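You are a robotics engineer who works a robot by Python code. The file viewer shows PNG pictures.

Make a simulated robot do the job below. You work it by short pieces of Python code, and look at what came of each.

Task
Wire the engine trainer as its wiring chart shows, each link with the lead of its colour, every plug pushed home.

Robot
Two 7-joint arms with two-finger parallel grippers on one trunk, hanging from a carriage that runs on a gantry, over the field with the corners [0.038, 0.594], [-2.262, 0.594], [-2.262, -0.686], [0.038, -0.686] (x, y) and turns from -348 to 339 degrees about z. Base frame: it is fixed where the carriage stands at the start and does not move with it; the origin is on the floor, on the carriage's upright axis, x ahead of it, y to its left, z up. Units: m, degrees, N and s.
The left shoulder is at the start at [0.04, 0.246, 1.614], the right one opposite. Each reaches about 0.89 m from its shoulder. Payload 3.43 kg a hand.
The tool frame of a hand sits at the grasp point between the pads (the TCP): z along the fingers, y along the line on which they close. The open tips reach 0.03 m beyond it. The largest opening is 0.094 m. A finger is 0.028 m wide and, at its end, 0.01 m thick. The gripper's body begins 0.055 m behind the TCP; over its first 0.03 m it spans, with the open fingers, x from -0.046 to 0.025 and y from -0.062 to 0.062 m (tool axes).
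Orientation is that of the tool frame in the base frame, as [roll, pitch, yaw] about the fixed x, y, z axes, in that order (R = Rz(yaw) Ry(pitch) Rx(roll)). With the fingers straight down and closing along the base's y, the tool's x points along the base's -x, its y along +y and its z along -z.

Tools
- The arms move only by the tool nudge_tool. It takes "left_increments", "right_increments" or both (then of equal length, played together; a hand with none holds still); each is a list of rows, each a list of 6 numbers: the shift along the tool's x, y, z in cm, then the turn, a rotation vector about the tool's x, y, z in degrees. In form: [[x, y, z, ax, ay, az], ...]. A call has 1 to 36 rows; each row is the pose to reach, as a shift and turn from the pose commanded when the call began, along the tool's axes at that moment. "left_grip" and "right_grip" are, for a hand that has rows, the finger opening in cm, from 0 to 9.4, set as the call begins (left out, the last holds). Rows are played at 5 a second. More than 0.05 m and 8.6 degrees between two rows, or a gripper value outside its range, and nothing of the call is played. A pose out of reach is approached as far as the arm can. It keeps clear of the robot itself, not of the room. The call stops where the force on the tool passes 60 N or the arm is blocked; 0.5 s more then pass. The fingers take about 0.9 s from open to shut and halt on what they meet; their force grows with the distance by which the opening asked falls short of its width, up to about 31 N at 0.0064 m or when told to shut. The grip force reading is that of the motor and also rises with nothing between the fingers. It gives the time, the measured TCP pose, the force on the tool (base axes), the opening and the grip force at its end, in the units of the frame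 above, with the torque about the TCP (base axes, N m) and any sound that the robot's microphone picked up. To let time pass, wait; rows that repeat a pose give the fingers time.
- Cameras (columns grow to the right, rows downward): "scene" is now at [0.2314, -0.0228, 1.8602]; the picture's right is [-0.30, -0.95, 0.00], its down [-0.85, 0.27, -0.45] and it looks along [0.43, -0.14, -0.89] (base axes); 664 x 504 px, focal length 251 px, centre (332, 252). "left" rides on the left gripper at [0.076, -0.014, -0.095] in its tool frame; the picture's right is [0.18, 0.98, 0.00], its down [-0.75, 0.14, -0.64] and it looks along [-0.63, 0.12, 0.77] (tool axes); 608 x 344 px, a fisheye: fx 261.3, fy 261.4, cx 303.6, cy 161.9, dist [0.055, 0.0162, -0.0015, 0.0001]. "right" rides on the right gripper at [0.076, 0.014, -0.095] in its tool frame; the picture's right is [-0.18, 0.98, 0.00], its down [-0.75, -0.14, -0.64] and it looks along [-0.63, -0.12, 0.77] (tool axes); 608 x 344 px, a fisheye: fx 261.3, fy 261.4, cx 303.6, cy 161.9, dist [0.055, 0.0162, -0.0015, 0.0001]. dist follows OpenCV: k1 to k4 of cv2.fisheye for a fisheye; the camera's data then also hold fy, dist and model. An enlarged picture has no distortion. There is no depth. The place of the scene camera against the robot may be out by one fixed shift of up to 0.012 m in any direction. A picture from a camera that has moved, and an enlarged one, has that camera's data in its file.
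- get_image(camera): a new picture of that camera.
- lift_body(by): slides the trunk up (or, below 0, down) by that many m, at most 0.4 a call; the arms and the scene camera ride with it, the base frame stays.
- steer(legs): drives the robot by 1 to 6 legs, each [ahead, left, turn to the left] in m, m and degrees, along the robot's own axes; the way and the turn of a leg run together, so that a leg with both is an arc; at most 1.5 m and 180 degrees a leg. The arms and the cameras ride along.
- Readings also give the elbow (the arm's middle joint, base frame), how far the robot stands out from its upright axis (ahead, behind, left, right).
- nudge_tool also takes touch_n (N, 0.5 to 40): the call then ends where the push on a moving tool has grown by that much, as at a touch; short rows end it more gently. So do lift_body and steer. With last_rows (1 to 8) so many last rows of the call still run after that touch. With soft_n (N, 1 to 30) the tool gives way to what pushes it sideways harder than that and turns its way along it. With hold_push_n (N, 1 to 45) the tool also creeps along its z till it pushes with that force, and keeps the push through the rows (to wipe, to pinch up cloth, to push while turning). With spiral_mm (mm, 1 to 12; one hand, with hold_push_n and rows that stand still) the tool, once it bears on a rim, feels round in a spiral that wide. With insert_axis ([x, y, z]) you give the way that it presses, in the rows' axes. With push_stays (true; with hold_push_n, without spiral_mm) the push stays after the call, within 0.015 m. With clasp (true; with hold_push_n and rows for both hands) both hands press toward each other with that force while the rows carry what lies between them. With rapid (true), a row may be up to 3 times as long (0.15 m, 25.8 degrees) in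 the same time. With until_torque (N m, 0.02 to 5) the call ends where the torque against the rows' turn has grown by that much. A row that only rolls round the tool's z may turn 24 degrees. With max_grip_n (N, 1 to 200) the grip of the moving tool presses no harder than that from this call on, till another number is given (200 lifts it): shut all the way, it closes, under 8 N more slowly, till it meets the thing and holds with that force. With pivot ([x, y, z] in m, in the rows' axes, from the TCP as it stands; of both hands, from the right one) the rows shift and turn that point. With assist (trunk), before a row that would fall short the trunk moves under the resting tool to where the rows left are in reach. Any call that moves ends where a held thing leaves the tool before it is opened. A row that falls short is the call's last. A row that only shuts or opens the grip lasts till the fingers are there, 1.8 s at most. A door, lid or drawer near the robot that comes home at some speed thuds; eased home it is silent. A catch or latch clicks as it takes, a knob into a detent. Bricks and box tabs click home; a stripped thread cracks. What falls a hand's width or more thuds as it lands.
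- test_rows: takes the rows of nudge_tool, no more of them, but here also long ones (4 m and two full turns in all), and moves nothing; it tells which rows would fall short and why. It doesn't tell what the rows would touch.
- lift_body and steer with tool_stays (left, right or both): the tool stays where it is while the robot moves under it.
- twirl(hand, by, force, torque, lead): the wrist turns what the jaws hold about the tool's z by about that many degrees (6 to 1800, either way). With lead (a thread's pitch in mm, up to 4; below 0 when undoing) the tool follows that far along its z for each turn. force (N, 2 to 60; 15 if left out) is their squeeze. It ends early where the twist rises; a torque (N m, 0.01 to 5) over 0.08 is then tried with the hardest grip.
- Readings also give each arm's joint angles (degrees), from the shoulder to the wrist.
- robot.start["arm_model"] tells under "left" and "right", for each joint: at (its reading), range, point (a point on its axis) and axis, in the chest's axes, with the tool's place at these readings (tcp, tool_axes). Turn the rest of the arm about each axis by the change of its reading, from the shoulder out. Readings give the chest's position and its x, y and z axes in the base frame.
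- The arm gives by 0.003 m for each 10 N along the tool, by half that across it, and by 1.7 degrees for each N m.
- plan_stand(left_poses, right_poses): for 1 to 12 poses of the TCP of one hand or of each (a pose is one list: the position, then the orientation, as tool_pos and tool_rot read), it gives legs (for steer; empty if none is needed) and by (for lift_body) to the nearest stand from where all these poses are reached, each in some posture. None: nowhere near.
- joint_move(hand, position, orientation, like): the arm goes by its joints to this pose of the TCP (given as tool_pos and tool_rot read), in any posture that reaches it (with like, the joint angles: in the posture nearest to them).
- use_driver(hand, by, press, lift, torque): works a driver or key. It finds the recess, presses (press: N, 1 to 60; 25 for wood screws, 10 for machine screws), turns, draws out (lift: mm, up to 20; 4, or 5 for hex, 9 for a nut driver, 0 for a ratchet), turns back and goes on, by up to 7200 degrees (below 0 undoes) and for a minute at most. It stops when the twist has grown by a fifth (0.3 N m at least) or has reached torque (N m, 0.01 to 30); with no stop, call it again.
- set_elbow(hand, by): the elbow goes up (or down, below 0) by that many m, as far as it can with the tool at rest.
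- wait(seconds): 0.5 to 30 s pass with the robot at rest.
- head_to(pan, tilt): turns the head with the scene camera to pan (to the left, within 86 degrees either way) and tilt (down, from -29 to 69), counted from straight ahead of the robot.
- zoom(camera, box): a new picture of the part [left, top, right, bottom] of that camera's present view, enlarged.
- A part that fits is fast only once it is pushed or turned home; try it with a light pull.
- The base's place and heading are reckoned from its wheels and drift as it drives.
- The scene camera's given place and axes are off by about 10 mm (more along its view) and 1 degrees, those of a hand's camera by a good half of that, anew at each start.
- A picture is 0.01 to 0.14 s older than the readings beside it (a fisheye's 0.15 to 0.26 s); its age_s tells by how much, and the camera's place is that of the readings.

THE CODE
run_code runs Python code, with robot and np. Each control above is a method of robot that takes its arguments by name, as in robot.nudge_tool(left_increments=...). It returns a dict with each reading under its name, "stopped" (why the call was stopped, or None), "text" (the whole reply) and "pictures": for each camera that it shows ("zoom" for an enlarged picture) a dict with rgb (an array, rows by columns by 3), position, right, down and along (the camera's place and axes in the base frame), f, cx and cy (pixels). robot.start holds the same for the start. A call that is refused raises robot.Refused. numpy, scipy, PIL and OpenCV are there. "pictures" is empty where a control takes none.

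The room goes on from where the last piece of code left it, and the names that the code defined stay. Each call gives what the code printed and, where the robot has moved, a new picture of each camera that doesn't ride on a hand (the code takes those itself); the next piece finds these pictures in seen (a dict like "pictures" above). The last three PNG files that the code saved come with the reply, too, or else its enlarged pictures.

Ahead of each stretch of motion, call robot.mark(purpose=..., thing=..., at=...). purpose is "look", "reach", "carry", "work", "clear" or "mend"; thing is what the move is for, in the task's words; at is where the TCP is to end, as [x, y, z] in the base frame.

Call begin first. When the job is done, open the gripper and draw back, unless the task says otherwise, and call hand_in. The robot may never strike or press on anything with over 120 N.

Request:
begin()

```text
The code runs in /workdir/runs/start0.
clock: 0.0
left_tool_pos: [0.5262, 0.0113, 1.1958]
left_tool_rot: [180.0, 0.1, 180.0]
left_wrist_force: [0.5, 0.3, 0.1]
left_torque: [0.0, 0.02, 0.01]
left_finger_gap: 0.0937
left_grasp_force: 0.0
left_joint angles: [26.3, -9.5, -30.5, 76.6, 22.2, -105.0, 9.9]
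left_elbow: [0.21, 0.1778, 1.3261]
right_tool_pos: [0.2659, -0.1784, 1.1759]
right_tool_rot: [180.0, -0.1, -179.9]
right_wrist_force: [0.4, 0.8, -0.3]
right_torque: [-0.02, 0.02, 0.03]
right_finger_gap: 0.0939
right_grasp_force: 0.0
right_joint angles: [-25.2, 6.6, -14.4, 132.2, -1.1, -106.3, 16.8]
right_elbow: [-0.077, -0.2752, 1.2929]
trunk travel left (down, up): [-0.767, 0.014]
robot x, y, heading: [-0.0029, -0.0035, -0.0]
stands out: [0.571, 0.148, 0.312, 0.339]
chest position: [0.0006, -0.0008, 1.6151]
chest axes: [[1.0, 0.0, 0.0], [0.0, 1.0, 0.0], [0.0, 0.0, 1.0]]
head pan, tilt: [-17.8, 63.3]
at 0 s; pictures: scene
```

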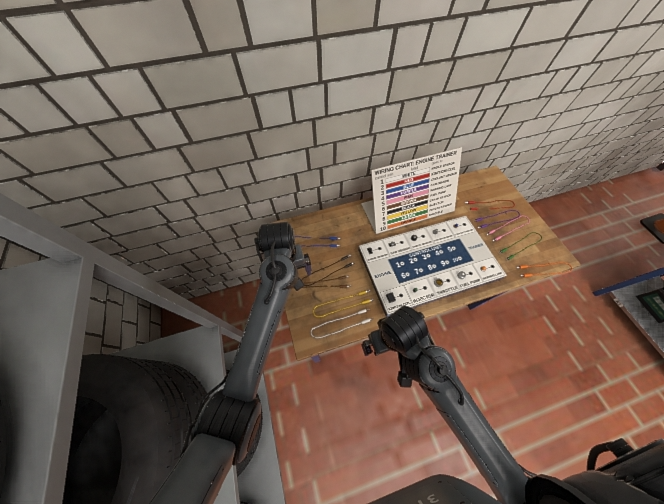

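```python
import os, json
from PIL import Image
print(robot.start.keys())
print({k:v for k,v in robot.start.items() if k not in ('pictures','text')})
p=robot.start['pictures']['scene']
print({k:v for k,v in p.items() if k!='rgb'})
z1=robot.zoom(camera='scene',box=[360,140,480,240])
z2=robot.zoom(camera='scene',box=[350,205,520,325])
z3=robot.zoom(camera='scene',box=[270,150,590,370])
print(z1['text'])
print({k:(v if k!='rgb' else v.shape) for k,v in z1['pictures']['zoom'].items()})
```

```text
dict_keys(['stopped', 'text', 'clock', 'left_tool_pos', 'left_tool_rot', 'left_wrist_force', 'left_torque', 'left_finger_gap', 'left_grasp_force', 'left_joint angles', 'left_elbow', 'right_tool_pos', 'right_tool_rot', 'right_wrist_force', 'right_torque', 'right_finger_gap', 'right_grasp_force', 'right_joint angles', 'right_elbow', 'trunk travel left (down, up)', 'robot x, y, heading', 'stands out', 'chest position', 'chest axes', 'head pan, tilt', 'pictures', 'arm_model'])
{'stopped': None, 'clock': 0.0, 'left_tool_pos': [0.5262, 0.0113, 1.1958], 'left_tool_rot': [180.0, 0.1, 180.0], 'left_wrist_force': [0.5, 0.3, 0.1], 'left_torque': [0.0, 0.02, 0.01], 'left_finger_gap': 0.0937, 'left_grasp_force': 0.0, 'left_joint angles': [26.3, -9.5, -30.5, 76.6, 22.2, -105.0, 9.9], 'left_elbow': [0.21, 0.1778, 1.3261], 'right_tool_pos': [0.2659, -0.1784, 1.1759], 'right_tool_rot': [180.0, -0.1, -179.9], 'right_wrist_force': [0.4, 0.8, -0.3], 'right_torque': [-0.02, 0.02, 0.03], 'right_finger_gap': 0.0939, 'right_grasp_force': 0.0, 'right_joint angles': [-25.2, 6.6, -14.4, 132.2, -1.1, -106.3, 16.8], 'right_elbow': [-0.077, -0.2752, 1.2929], 'trunk travel left (down, up)': [-0.767, 0.014], 'robot x, y, heading': [-0.0029, -0.0035, -0.0], 'stands out': [0.571, 0.148, 0.312, 0.339], 'chest position':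 [0.0006, -0.0008, 1.6151], 'chest axes': [[1.0, 0.0, 0.0], [0.0, 1.0, 0.0], [0.0, 0.0, 1.0]], 'head pan, tilt': [-17.8, 63.3], 'arm_model': {'left': {'at': [26.33, -9.51, -30.52, 76.59, 22.16, -105.0, 9.91], 'range': [[-66.0, 170.0], [-23.0, 147.0], [-147.0, 147.0], [2.0, 144.0], [-84.0, 84.0], [-115.0, 115.0], [-172.0, 172.0]], 'point': [[0.04, 0.1732, 0.0], [0.04, 0.2462, 0.0], [0.0845, 0.2294, -0.0898], [0.2112, 0.1745, -0.2852], [0.4502, 0.0244, -0.2475], [0.5246, 0.0114, -0.2272], [0.5246, 0.0114, -0.2822]], 'axis': [[0.0, -1.0, 0.0], [0.8963, 0.0, 0.4435], [-0.4375, 0.1652, 0.8839], [-0.5182, -0.8497, -0.0977], [-0.2551, 0.0446, 0.9659], [-0.1721, -0.9851, 0.0], [-0.0002, 0.0001, 1.0]], 'slides': [False, False, False, False, False, False, False], 'tcp': [0.5246, 0.0114, -0.4172], 'tool_axes': [[-1.0, -0.0001, -0.0002], [-0.0001, 1.0, -0.0001], [0.0002, -0.0001, -1.0]]}, 'right': {'at': [-25.15, 6.56, -14.37, 132.21, -1.08, -106.28, 16.81], 'range': [[-66.0, 170.0], [-23.0, 147.0], [-147.0, 147.0], [2.0, 144.0], [-84.0, 84.0], [-115.0, 115.0], [-172.0, 172.0]], 'point': [[0.04, -0.1732, 0.0], [0.04, -0.2462, 0.0], [-0.0029, -0.2578, -0.0914], [-0.076, -0.2772, -0.3183], [0.194, -0.2012, -0.269], [0.2658, -0.1795, -0.2471], [0.2658, -0.1795, -0.3021]], 'axis': [[0.0, -1.0, 0.0], [-0.9052, 0.0, 0.425], [-0.4222, -0.1143, -0.8993], [0.2717, -0.9624, -0.0053], [0.2683, 0.081, -0.9599], [0.2891, -0.9573, 0.0], [0.0, 0.0, -1.0]], 'slides': [False, False, False, False, False, False, False], 'tcp': [0.2658, -0.1795, -0.4371], 'tool_axes': [[-1.0, 0.0001, 0.0], [0.0001, 1.0, 0.0], [0.0, 0.0, -1.0]]}}}
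{'position': array([ 0.2314, -0.0228,  1.8602]), 'right': array([-0.3049, -0.9524,  0.    ]), 'down': array([-0.8508,  0.2724, -0.4494]), 'along': array([ 0.428 , -0.137 , -0.8934]), 'f': 250.8, 'cx': 332.0, 'cy': 252.0, 'age_s': 0.023}
5.04 times; it has an f, cx and cy of its own
{'position': array([ 0.2314, -0.0228,  1.8602]), 'right': array([-0.3049, -0.9524,  0.    ]), 'down': array([-0.8508,  0.2724, -0.4494]), 'along': array([ 0.428 , -0.137 , -0.8934]), 'f': 1264.2, 'cx': -111.5, 'cy': 564.5, 'age_s': 0.023, 'rgb': (504, 664, 3)}
at 0 s; pictures: 002_zoom.png, 003_zoom.png, 004_zoom.png
```

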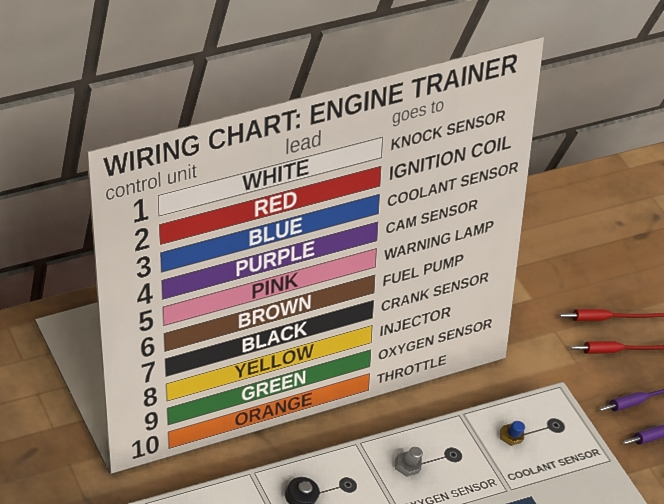

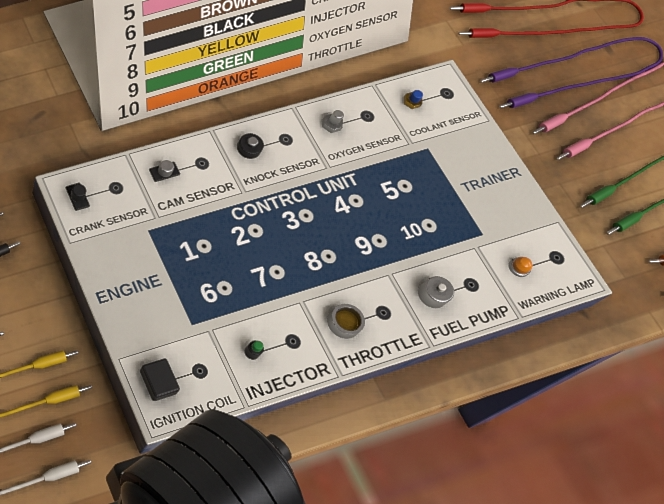

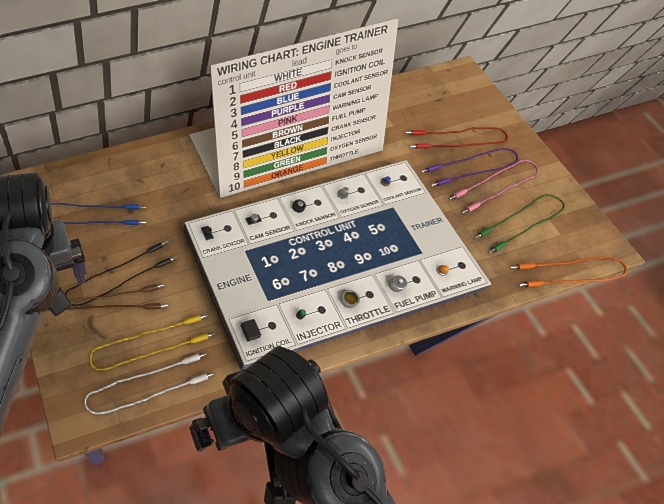

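```python
L0=robot.get_image(camera='left'); R0=robot.get_image(camera='right')
print(L0['text']); print({k:(v if k!='rgb' else v.shape) for k,v in L0['pictures']['left'].items()})
print({k:(v if k!='rgb' else v.shape) for k,v in R0['pictures']['right'].items()})
Image.fromarray(L0['pictures']['left']['rgb']).resize((1216,688),Image.LANCZOS).save('l.png')
Image.fromarray(R0['pictures']['right']['rgb']).resize((1216,688),Image.LANCZOS).save('r.png')
print(os.getcwd(), os.listdir('.'))
```

```text
taken
{'position': array([ 0.4479, -0.0027,  1.2904]), 'right': array([-0.1841,  0.9829,  0.0013]), 'down': array([0.7534, 0.1403, 0.6424]), 'along': array([ 0.6312,  0.1192, -0.7664]), 'f': 261.3, 'cx': 303.6, 'cy': 161.9, 'fy': 261.4, 'dist': array([ 0.055 ,  0.0162, -0.0015,  0.0001]), 'model': 'fisheye', 'age_s': 0.234, 'rgb': (344, 608, 3)}
{'position': array([ 0.19  , -0.1654,  1.2722]), 'right': array([ 1.852e-01,  9.827e-01, -4.000e-04]), 'down': array([ 0.7539, -0.1417,  0.6415]), 'along': array([ 0.6303, -0.119 , -0.7671]), 'f': 261.3, 'cx': 303.6, 'cy': 161.9, 'fy': 261.4, 'dist': array([ 0.055 ,  0.0162, -0.0015,  0.0001]), 'model': 'fisheye', 'age_s': 0.22, 'rgb': (344, 608, 3)}
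/workdir/runs/start0 ['now.json', '.link', 'r.png', '.new', '.mark', '.shown', 'l.png', 'printed.txt', 'pics']
at 0 s; pictures: l.png, r.png
```

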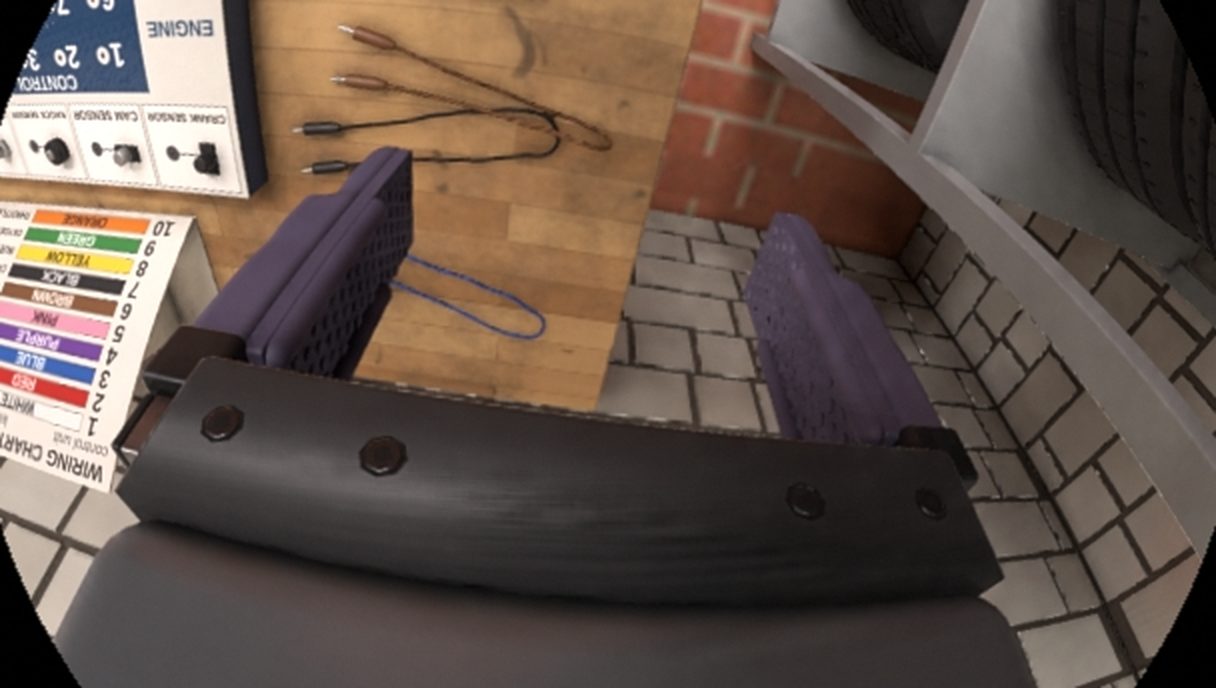

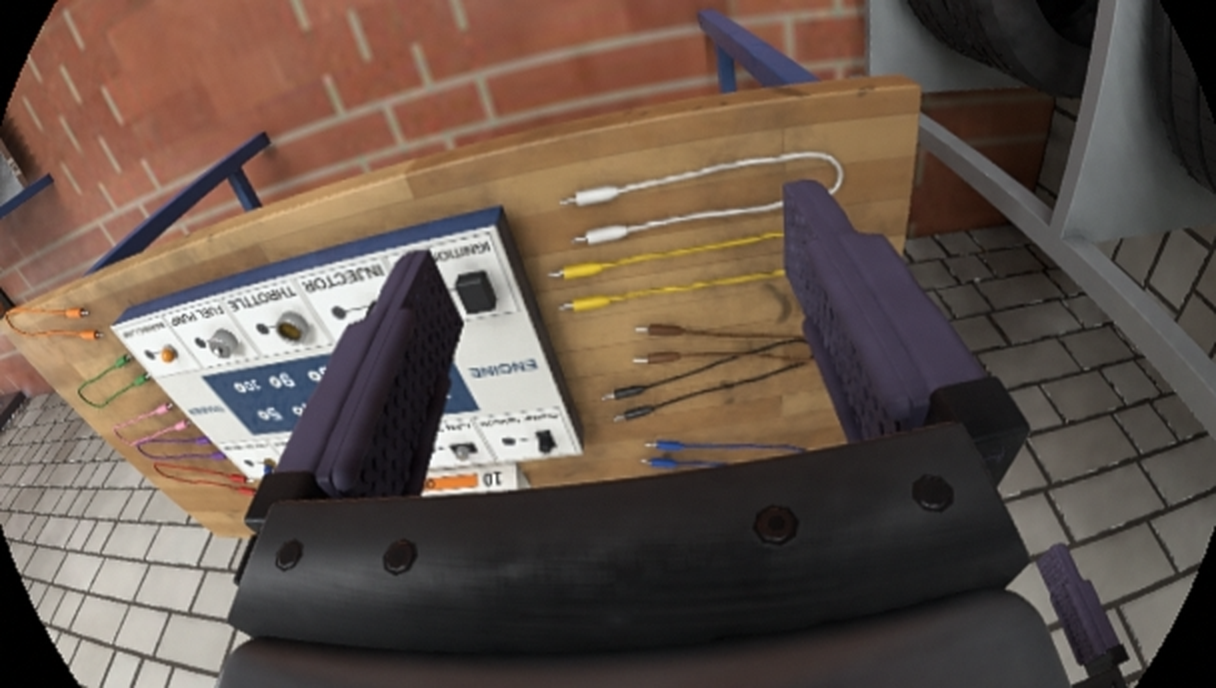

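```python
import cv2, pickle
from scipy.spatial.transform import Rotation as Rot
from PIL import ImageDraw
def ray(p,u,v):
    fy=p.get('fy',p['f'])
    x=(u-p['cx'])/p['f']; y=(v-p['cy'])/fy
    if p.get('model')=='fisheye':
        td=np.hypot(x,y); k=p['dist']; t=td
        for _ in range(20):
            g=t*(1+k[0]*t**2+k[1]*t**4+k[2]*t**6+k[3]*t**8)-td
            dg=1+3*k[0]*t**2+5*k[1]*t**4+7*k[2]*t**6+9*k[3]*t**8
            t-=g/dg
        s=np.tan(t)/td if td>1e-9 else 1
        x*=s;y*=s
    d=x*np.array(p['right'])+y*np.array(p['down'])+np.array(p['along'])
    return np.array(p['position']),d/np.linalg.norm(d)
def proj(p,X):
    d=np.array(X)-p['position']
    x,y,z=d@p['right'],d@p['down'],d@p['along']
    fy=p.get('fy',p['f'])
    if p.get('model')=='fisheye':
        r=np.hypot(x,y); t=np.arctan2(r,z); k=p['dist']
        td=t*(1+k[0]*t**2+k[1]*t**4+k[2]*t**6+k[3]*t**8)
        return np.array([p['cx']+p['f']*td*x/r,p['cy']+fy*td*y/r])
    return np.array([p['cx']+p['f']*x/z,p['cy']+fy*y/z])
def onz(p,u,v,z):
    o,d=ray(p,u,v); return o+d*(z-o[2])/d[2]
def tri(rays):
    A=np.zeros((3,3));b=np.zeros(3)
    for o,d in rays:
        M=np.eye(3)-np.outer(d,d);A+=M;b+=M@o
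    X=np.linalg.solve(A,b)
    return X,[np.linalg.norm(np.cross(X-o,d)) for o,d in rays]
def Z(cam,box,name=None,scale=1):
    r=robot.zoom(camera=cam,box=[int(round(b)) for b in box]); p=r['pictures']['zoom']
    if name:
        im=Image.fromarray(p['rgb'])
        if scale!=1: im=im.resize((int(im.width*scale),int(im.height*scale)),Image.LANCZOS)
        im.save(name)
    return p
S_left=Z('scene',[285,225,395,345],'a.png',2)
S_right=Z('scene',[455,190,585,290],'b.png',2)
S_board=Z('scene',[355,210,515,325],'c.png',2)
for p in (S_left,S_right,S_board): print(p['rgb'].shape,p['f'],p['cx'],p['cy'])
```

```text
(504, 664, 3) 1053.5 298.4 113.4
(504, 664, 3) 1264.2 -615.5 312.5
(504, 664, 3) 1041.0 -95.5 187.7
at 0 s; pictures: a.png, b.png, c.png
```

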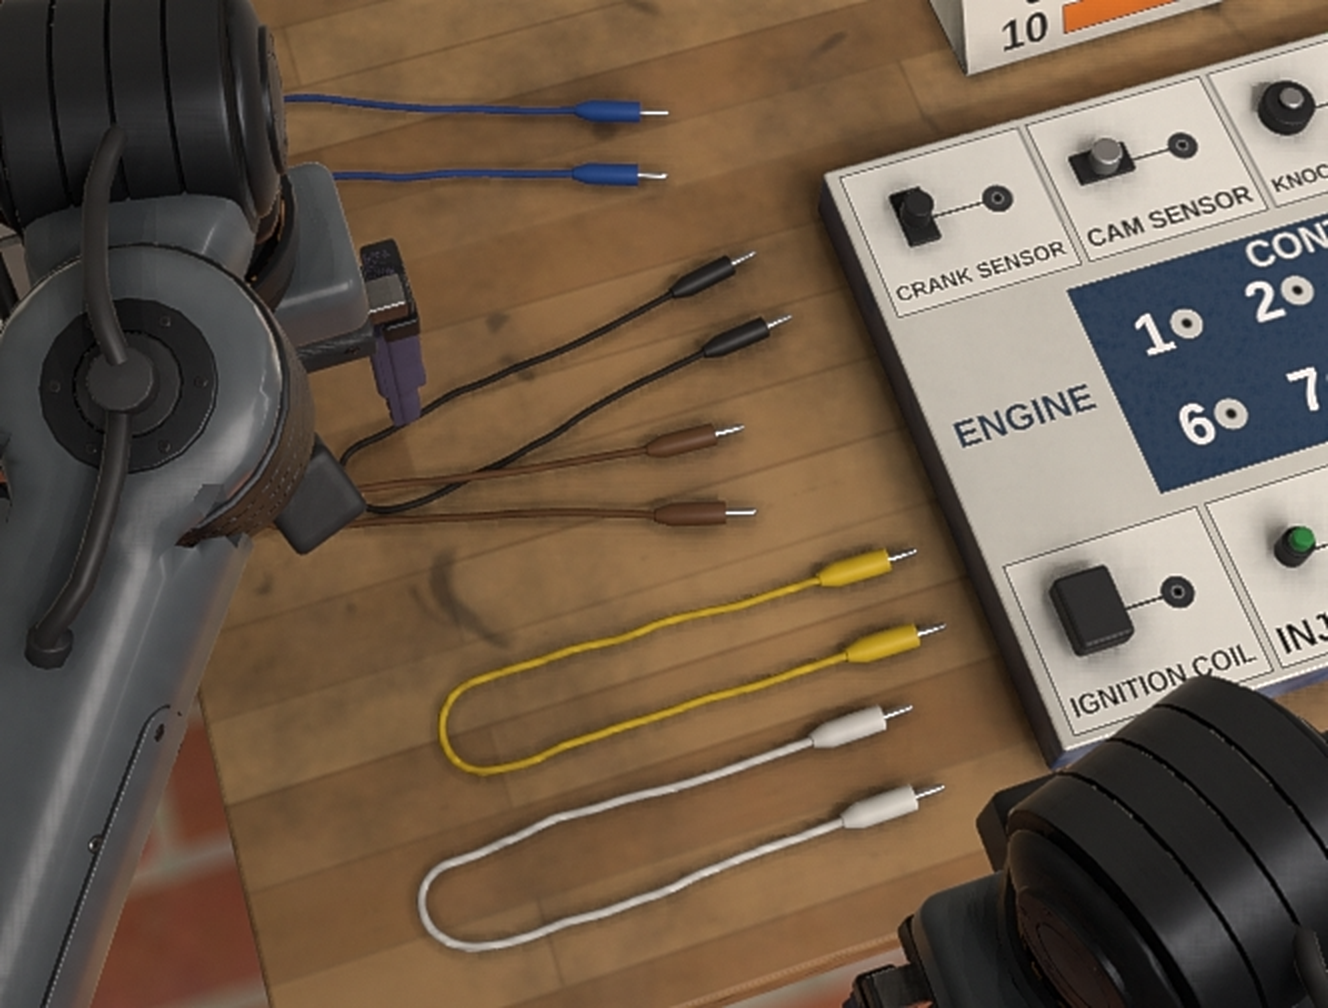

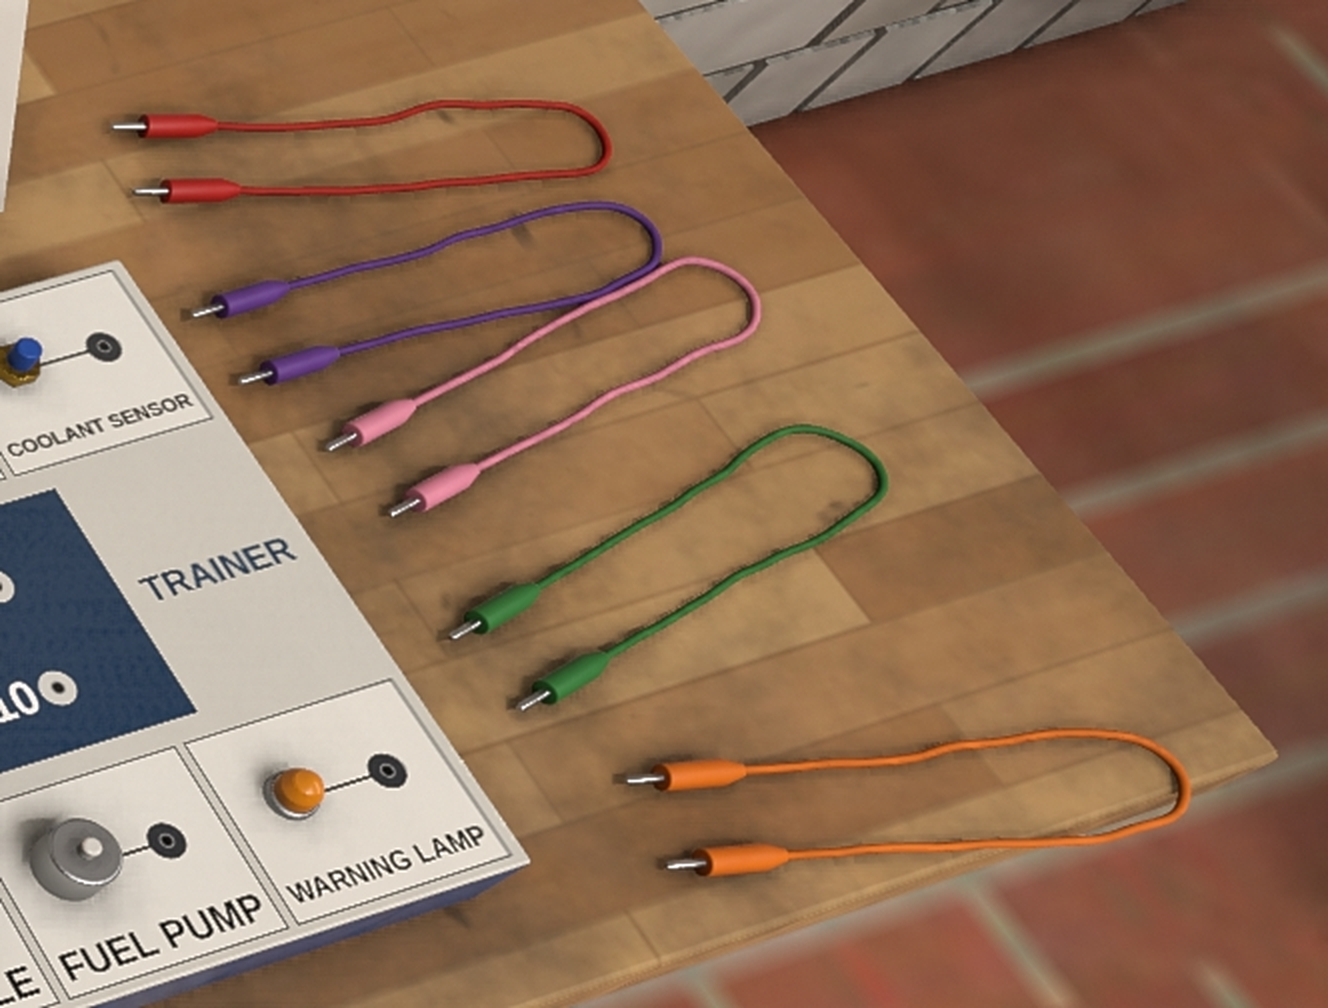

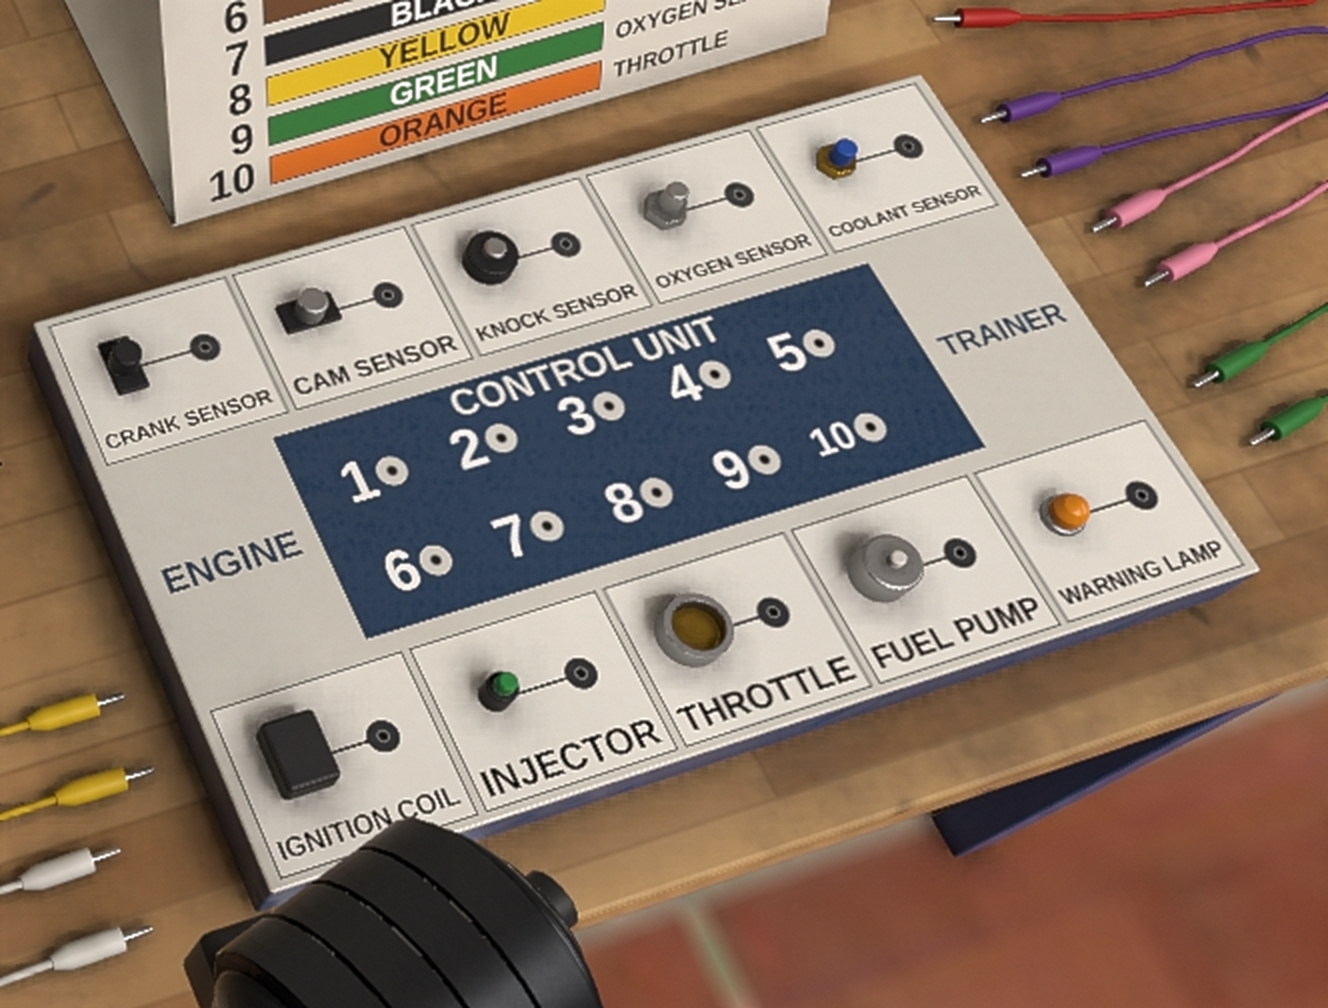

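```python
ZL=Z('left',[0,0,200,113],'a.png',2)
ZR=Z('right',[230,70,410,240],'b.png',2)
ZR2=Z('right',[40,130,200,250],'c.png',2)
for p in (ZL,ZR,ZR2): print({k:(v if k!='rgb' else v.shape) for k,v in p.items()})
```

```text
{'position': array([ 0.4479, -0.0027,  1.2904]), 'right': array([-0.1841,  0.9829,  0.0013]), 'down': array([0.7534, 0.1403, 0.6424]), 'along': array([ 0.6312,  0.1192, -0.7664]), 'f': 312.2, 'cx': 669.5, 'cy': 669.5, 'age_s': 0.234, 'rgb': (608, 608, 3)}
{'position': array([ 0.19  , -0.1654,  1.2722]), 'right': array([ 1.852e-01,  9.827e-01, -4.000e-04]), 'down': array([ 0.7539, -0.1417,  0.6415]), 'along': array([ 0.6303, -0.119 , -0.7671]), 'f': 820.5, 'cx': 244.6, 'cy': 328.8, 'age_s': 0.22, 'rgb': (608, 608, 3)}
{'position': array([ 0.19  , -0.1654,  1.2722]), 'right': array([ 1.852e-01,  9.827e-01, -4.000e-04]), 'down': array([ 0.7539, -0.1417,  0.6415]), 'along': array([ 0.6303, -0.119 , -0.7671]), 'f': 582.0, 'cx': 850.0, 'cy': 211.3, 'age_s': 0.22, 'rgb': (608, 608, 3)}
at 0 s; pictures: a.png, b.png, c.png
```

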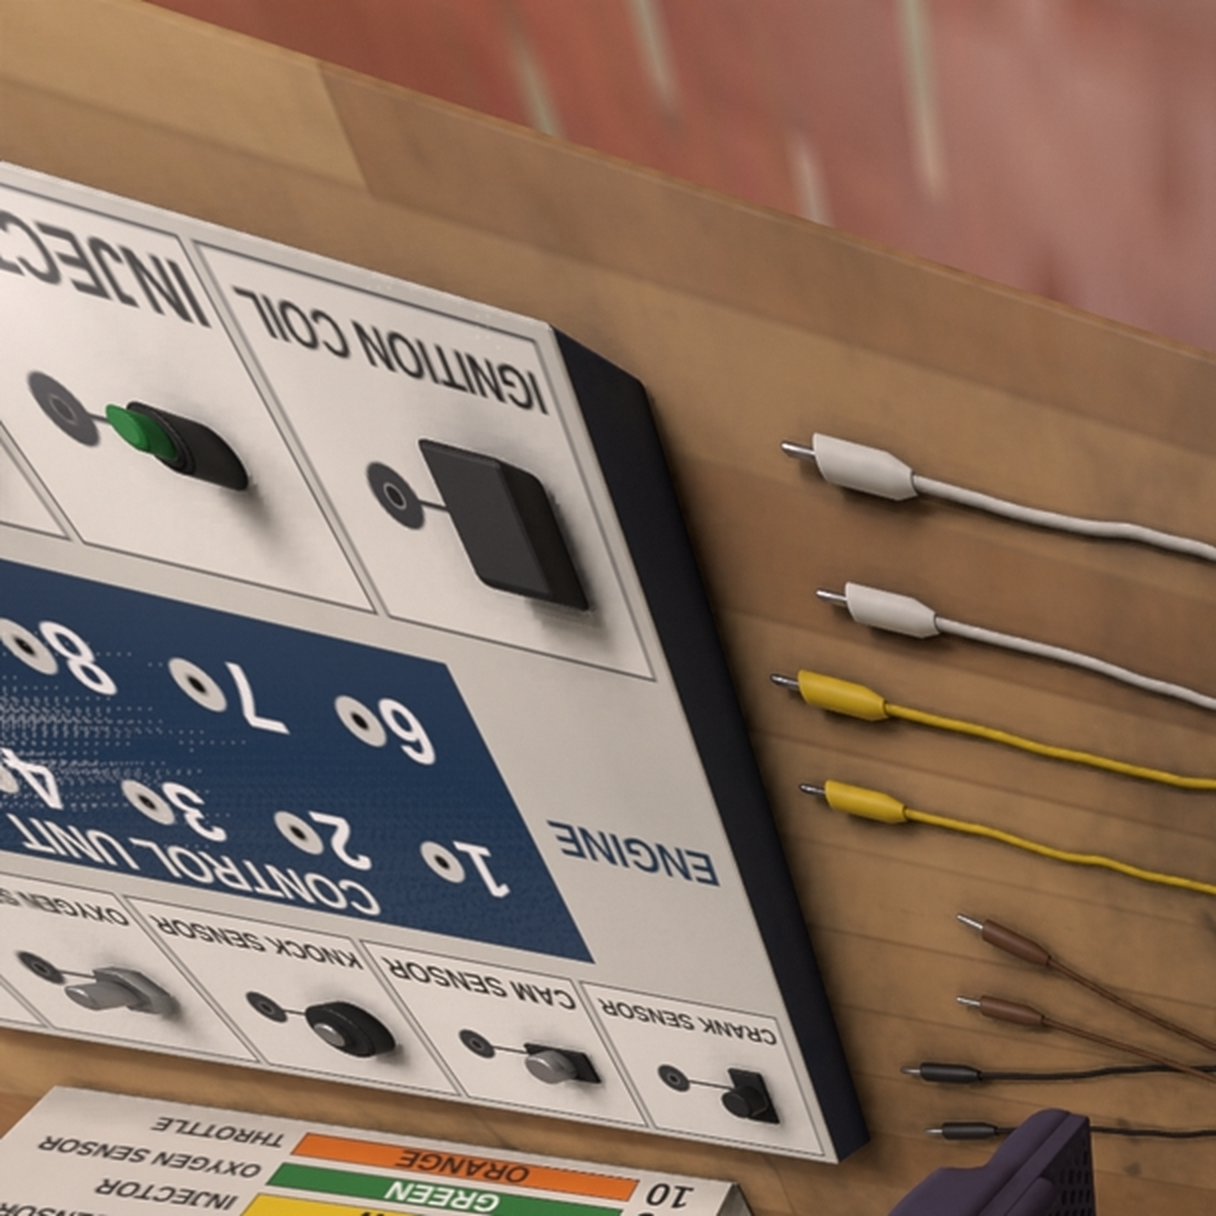

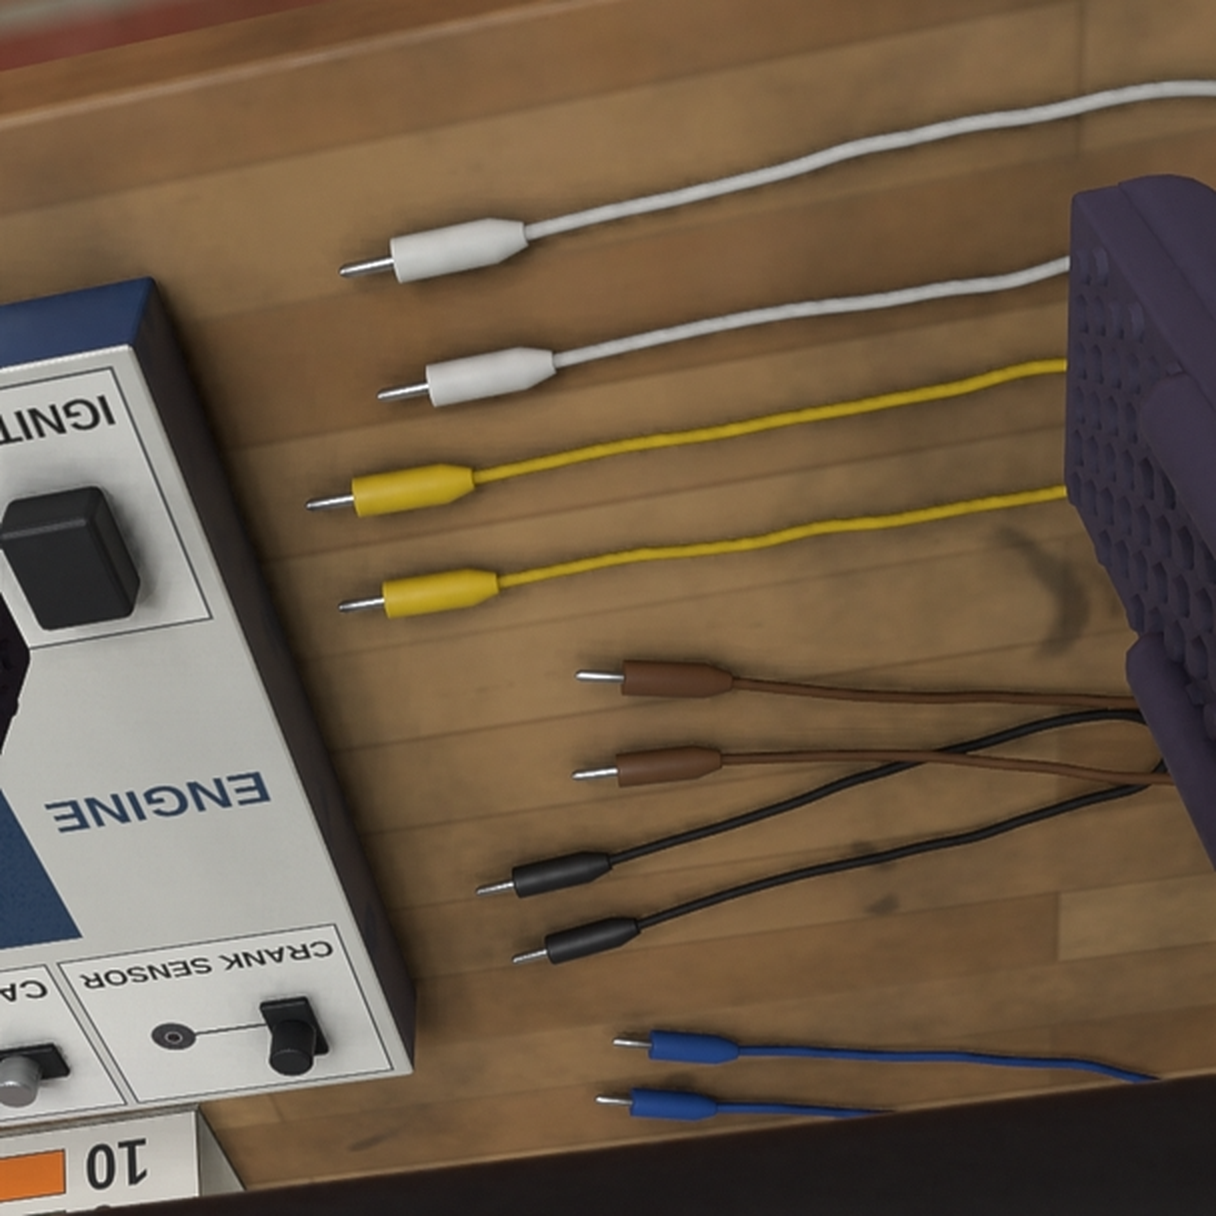

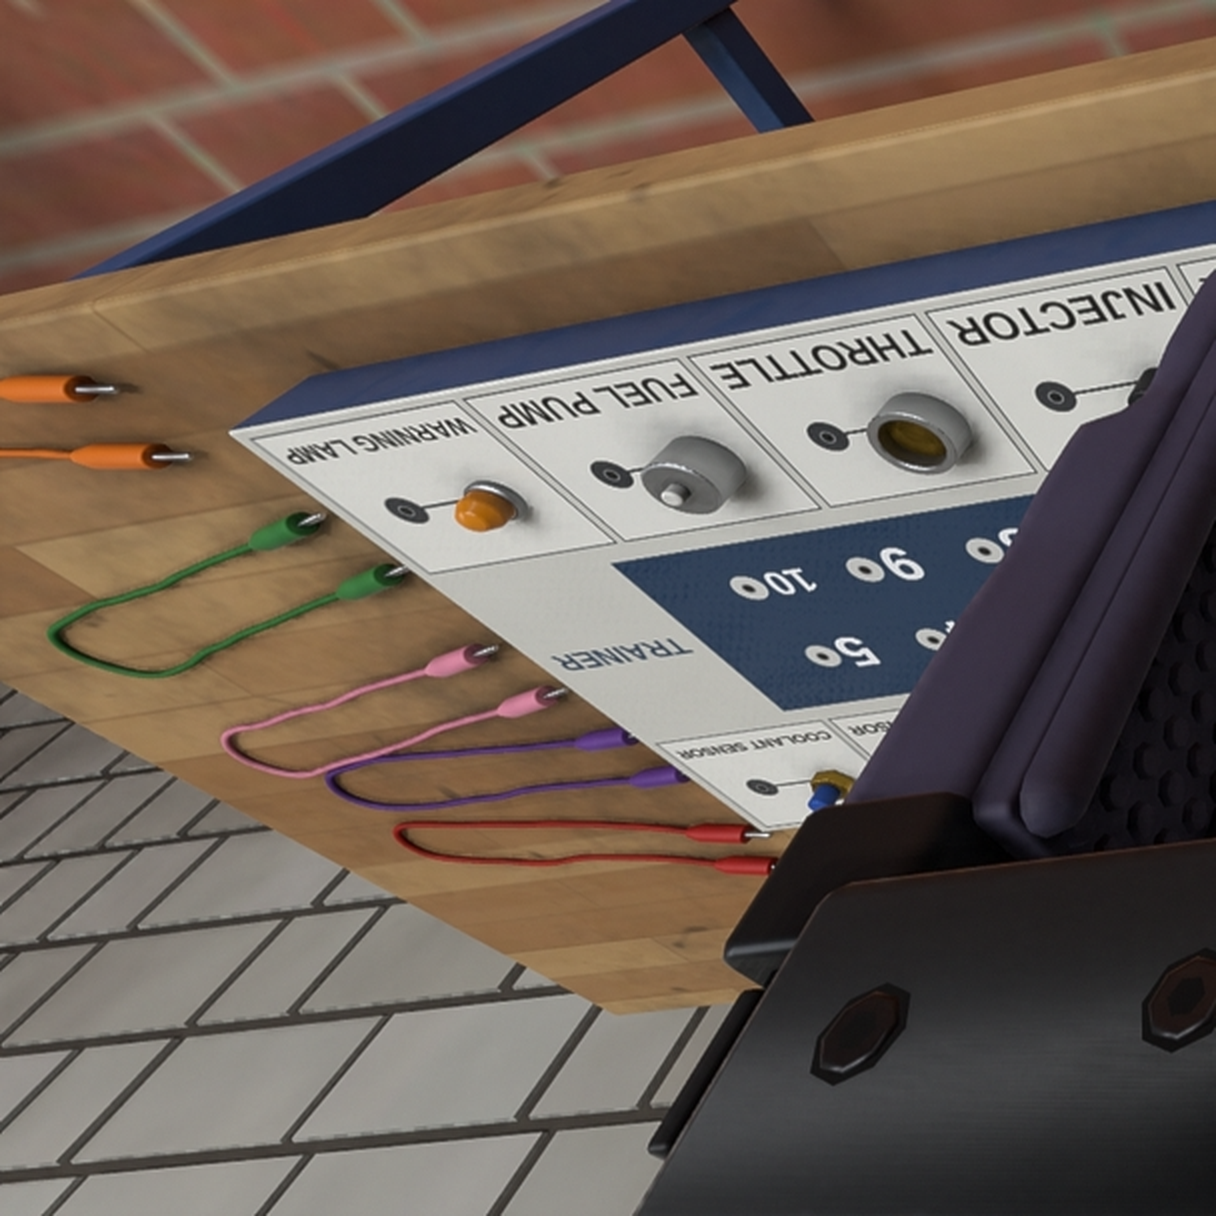

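```python
sb=dict(crank=(205,347),cam=(387,294),knock=(565,244),oxy=(738,194),cool=(907,146),c1=(392,470),c2=(501,438),c3=(608,406),c4=(714,374),c5=(818,343),c6=(435,559),c7=(547,526),c8=(656,492),c9=(764,459),c10=(870,427),ign=(382,735),inj=(580,673),thr=(772,611),fuel=(959,552),warn=(1141,495))
zl=dict(inj=(64,408),ign=(395,495),c8=(30,646),c7=(198,685),c6=(360,720),c3=(148,802),c2=(298,833),c1=(443,862),oxy=(39,967),knock=(263,1005),cam=(477,1043),crank=(673,1078),
 white1=(782,447),white2=(817,594),yellow1=(772,679),yellow2=(801,788),brown1=(958,916),brown2=(957,999),black1=(903,1070),black2=(927,1132))
zr=dict(crank=(173,1036),white1=(340,272),white2=(378,395),yellow1=(306,506),yellow2=(339,608),brown1=(577,675),brown2=(573,775),black1=(477,891),black2=(513,960),blue1=(613,1042),blue2=(597,1100))
zr2=dict(warn=(406,510),fuel=(611,473),thr=(827,436),inj=(1055,396),c10=(749,587),c9=(864,569),c8=(985,550),c5=(822,655),c4=(933,638),cool=(762,787),orange1=(114,389),orange2=(189,457),red1=(772,835))
sl=dict(white1=(943,789),white2=(911,709),yellow1=(945,627),yellow2=(916,551),brown1=(756,512),brown2=(743,428),black1=(791,318),black2=(754,254),blue1=(666,176),blue2=(667,113))
sr=dict(orange1=(667,865),orange2=(626,779),green1=(520,707),green2=(450,636),pink1=(390,514),pink2=(326,448),purple1=(240,380),purple2=(192,314),red1=(135,191),red2=(112,127))
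obs0=[('scene',S_board,sb),('left',ZL,zl),('right',ZR,zr),('right',ZR2,zr2),('scene',S_left,sl),('scene',S_right,sr)]
names=sorted(set(k for _,_,d in obs0 for k in d))
for n in names:
    rs=[ray(p,d[n][0]/2,d[n][1]/2) for _,p,d in obs0 if n in d]
    if len(rs)>1:
        X,e=tri(rs); print(n,X.round(4),np.round(e,4))
Z('right',[490,250,590,344],'a.png',1.5)
Z('left',[350,85,500,235],'b.png',1.5)
Z('scene',[350,300,440,400],'c.png',1.5)
```

```text
black1 [ 0.6216 -0.2518  0.8761] [0.001  0.0006 0.0012]
black2 [ 0.6617 -0.2461  0.876 ] [0.0011 0.0008 0.0013]
blue1 [ 0.7216 -0.2171  0.8731] [0.0012 0.0012]
blue2 [ 0.7573 -0.2292  0.8741] [0.0017 0.0017]
brown1 [ 0.5292 -0.2009  0.8752] [0.001  0.0006 0.0014]
brown2 [ 0.5725 -0.2093  0.8756] [0.0011 0.0008 0.0013]
c1 [ 0.5474 -0.4313  0.9052] [0.0016 0.0016]
c10 [ 0.4956 -0.6622  0.9174] [0.0029 0.0029]
c2 [ 0.5471 -0.4915  0.9052] [0.0013 0.0013]
c3 [ 0.547  -0.5519  0.9042] [0.0014 0.0014]
c4 [ 0.5459 -0.6041  0.9152] [0.0021 0.0021]
c5 [ 0.5453 -0.6621  0.9169] [0.0026 0.0026]
c6 [ 0.4968 -0.4305  0.9062] [0.0017 0.0017]
c7 [ 0.4969 -0.492   0.9042] [0.0012 0.0012]
c8 [ 0.4966 -0.5465  0.9106] [0.0024 0.0042 0.0033]
c9 [ 0.4956 -0.6038  0.9168] [0.0021 0.0021]
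cam [ 0.6399 -0.472   0.905 ] [0.002 0.002]
cool [ 0.6365 -0.7665  0.9185] [0.0038 0.0038]
crank [ 0.6379 -0.3655  0.9109] [0.0021 0.0021 0.0012]
fuel [ 0.4231 -0.6686  0.9177] [0.0026 0.0026]
ign [ 0.4236 -0.3675  0.9078] [0.0013 0.0013]
inj [ 0.4235 -0.4686  0.9105] [0.0011 0.0032 0.0026]
knock [ 0.6387 -0.5743  0.9056] [0.0019 0.0019]
orange1 [ 0.3589 -0.8768  0.8898] [0.0053 0.0053]
orange2 [ 0.3964 -0.8841  0.89  ] [0.0052 0.0052]
oxy [ 0.6394 -0.678   0.9041] [0.0016 0.0016]
red1 [ 0.7221 -0.8499  0.8879] [0.0054 0.0054]
thr [ 0.4229 -0.5677  0.9171] [0.0015 0.0015]
warn [ 0.423  -0.768   0.9197] [0.004 0.004]
white1 [ 0.3786 -0.2394  0.8744] [0.0002 0.0019 0.0017]
white2 [ 0.4172 -0.2386  0.8745] [0.0001 0.0013 0.0013]
yellow1 [ 0.4487 -0.2677  0.8755] [0.0006 0.0012 0.0007]
yellow2 [ 0.4874 -0.2678  0.8758] [0.0008 0.0007 0.0006]
at 0 s; pictures: a.png, b.png, c.png
```

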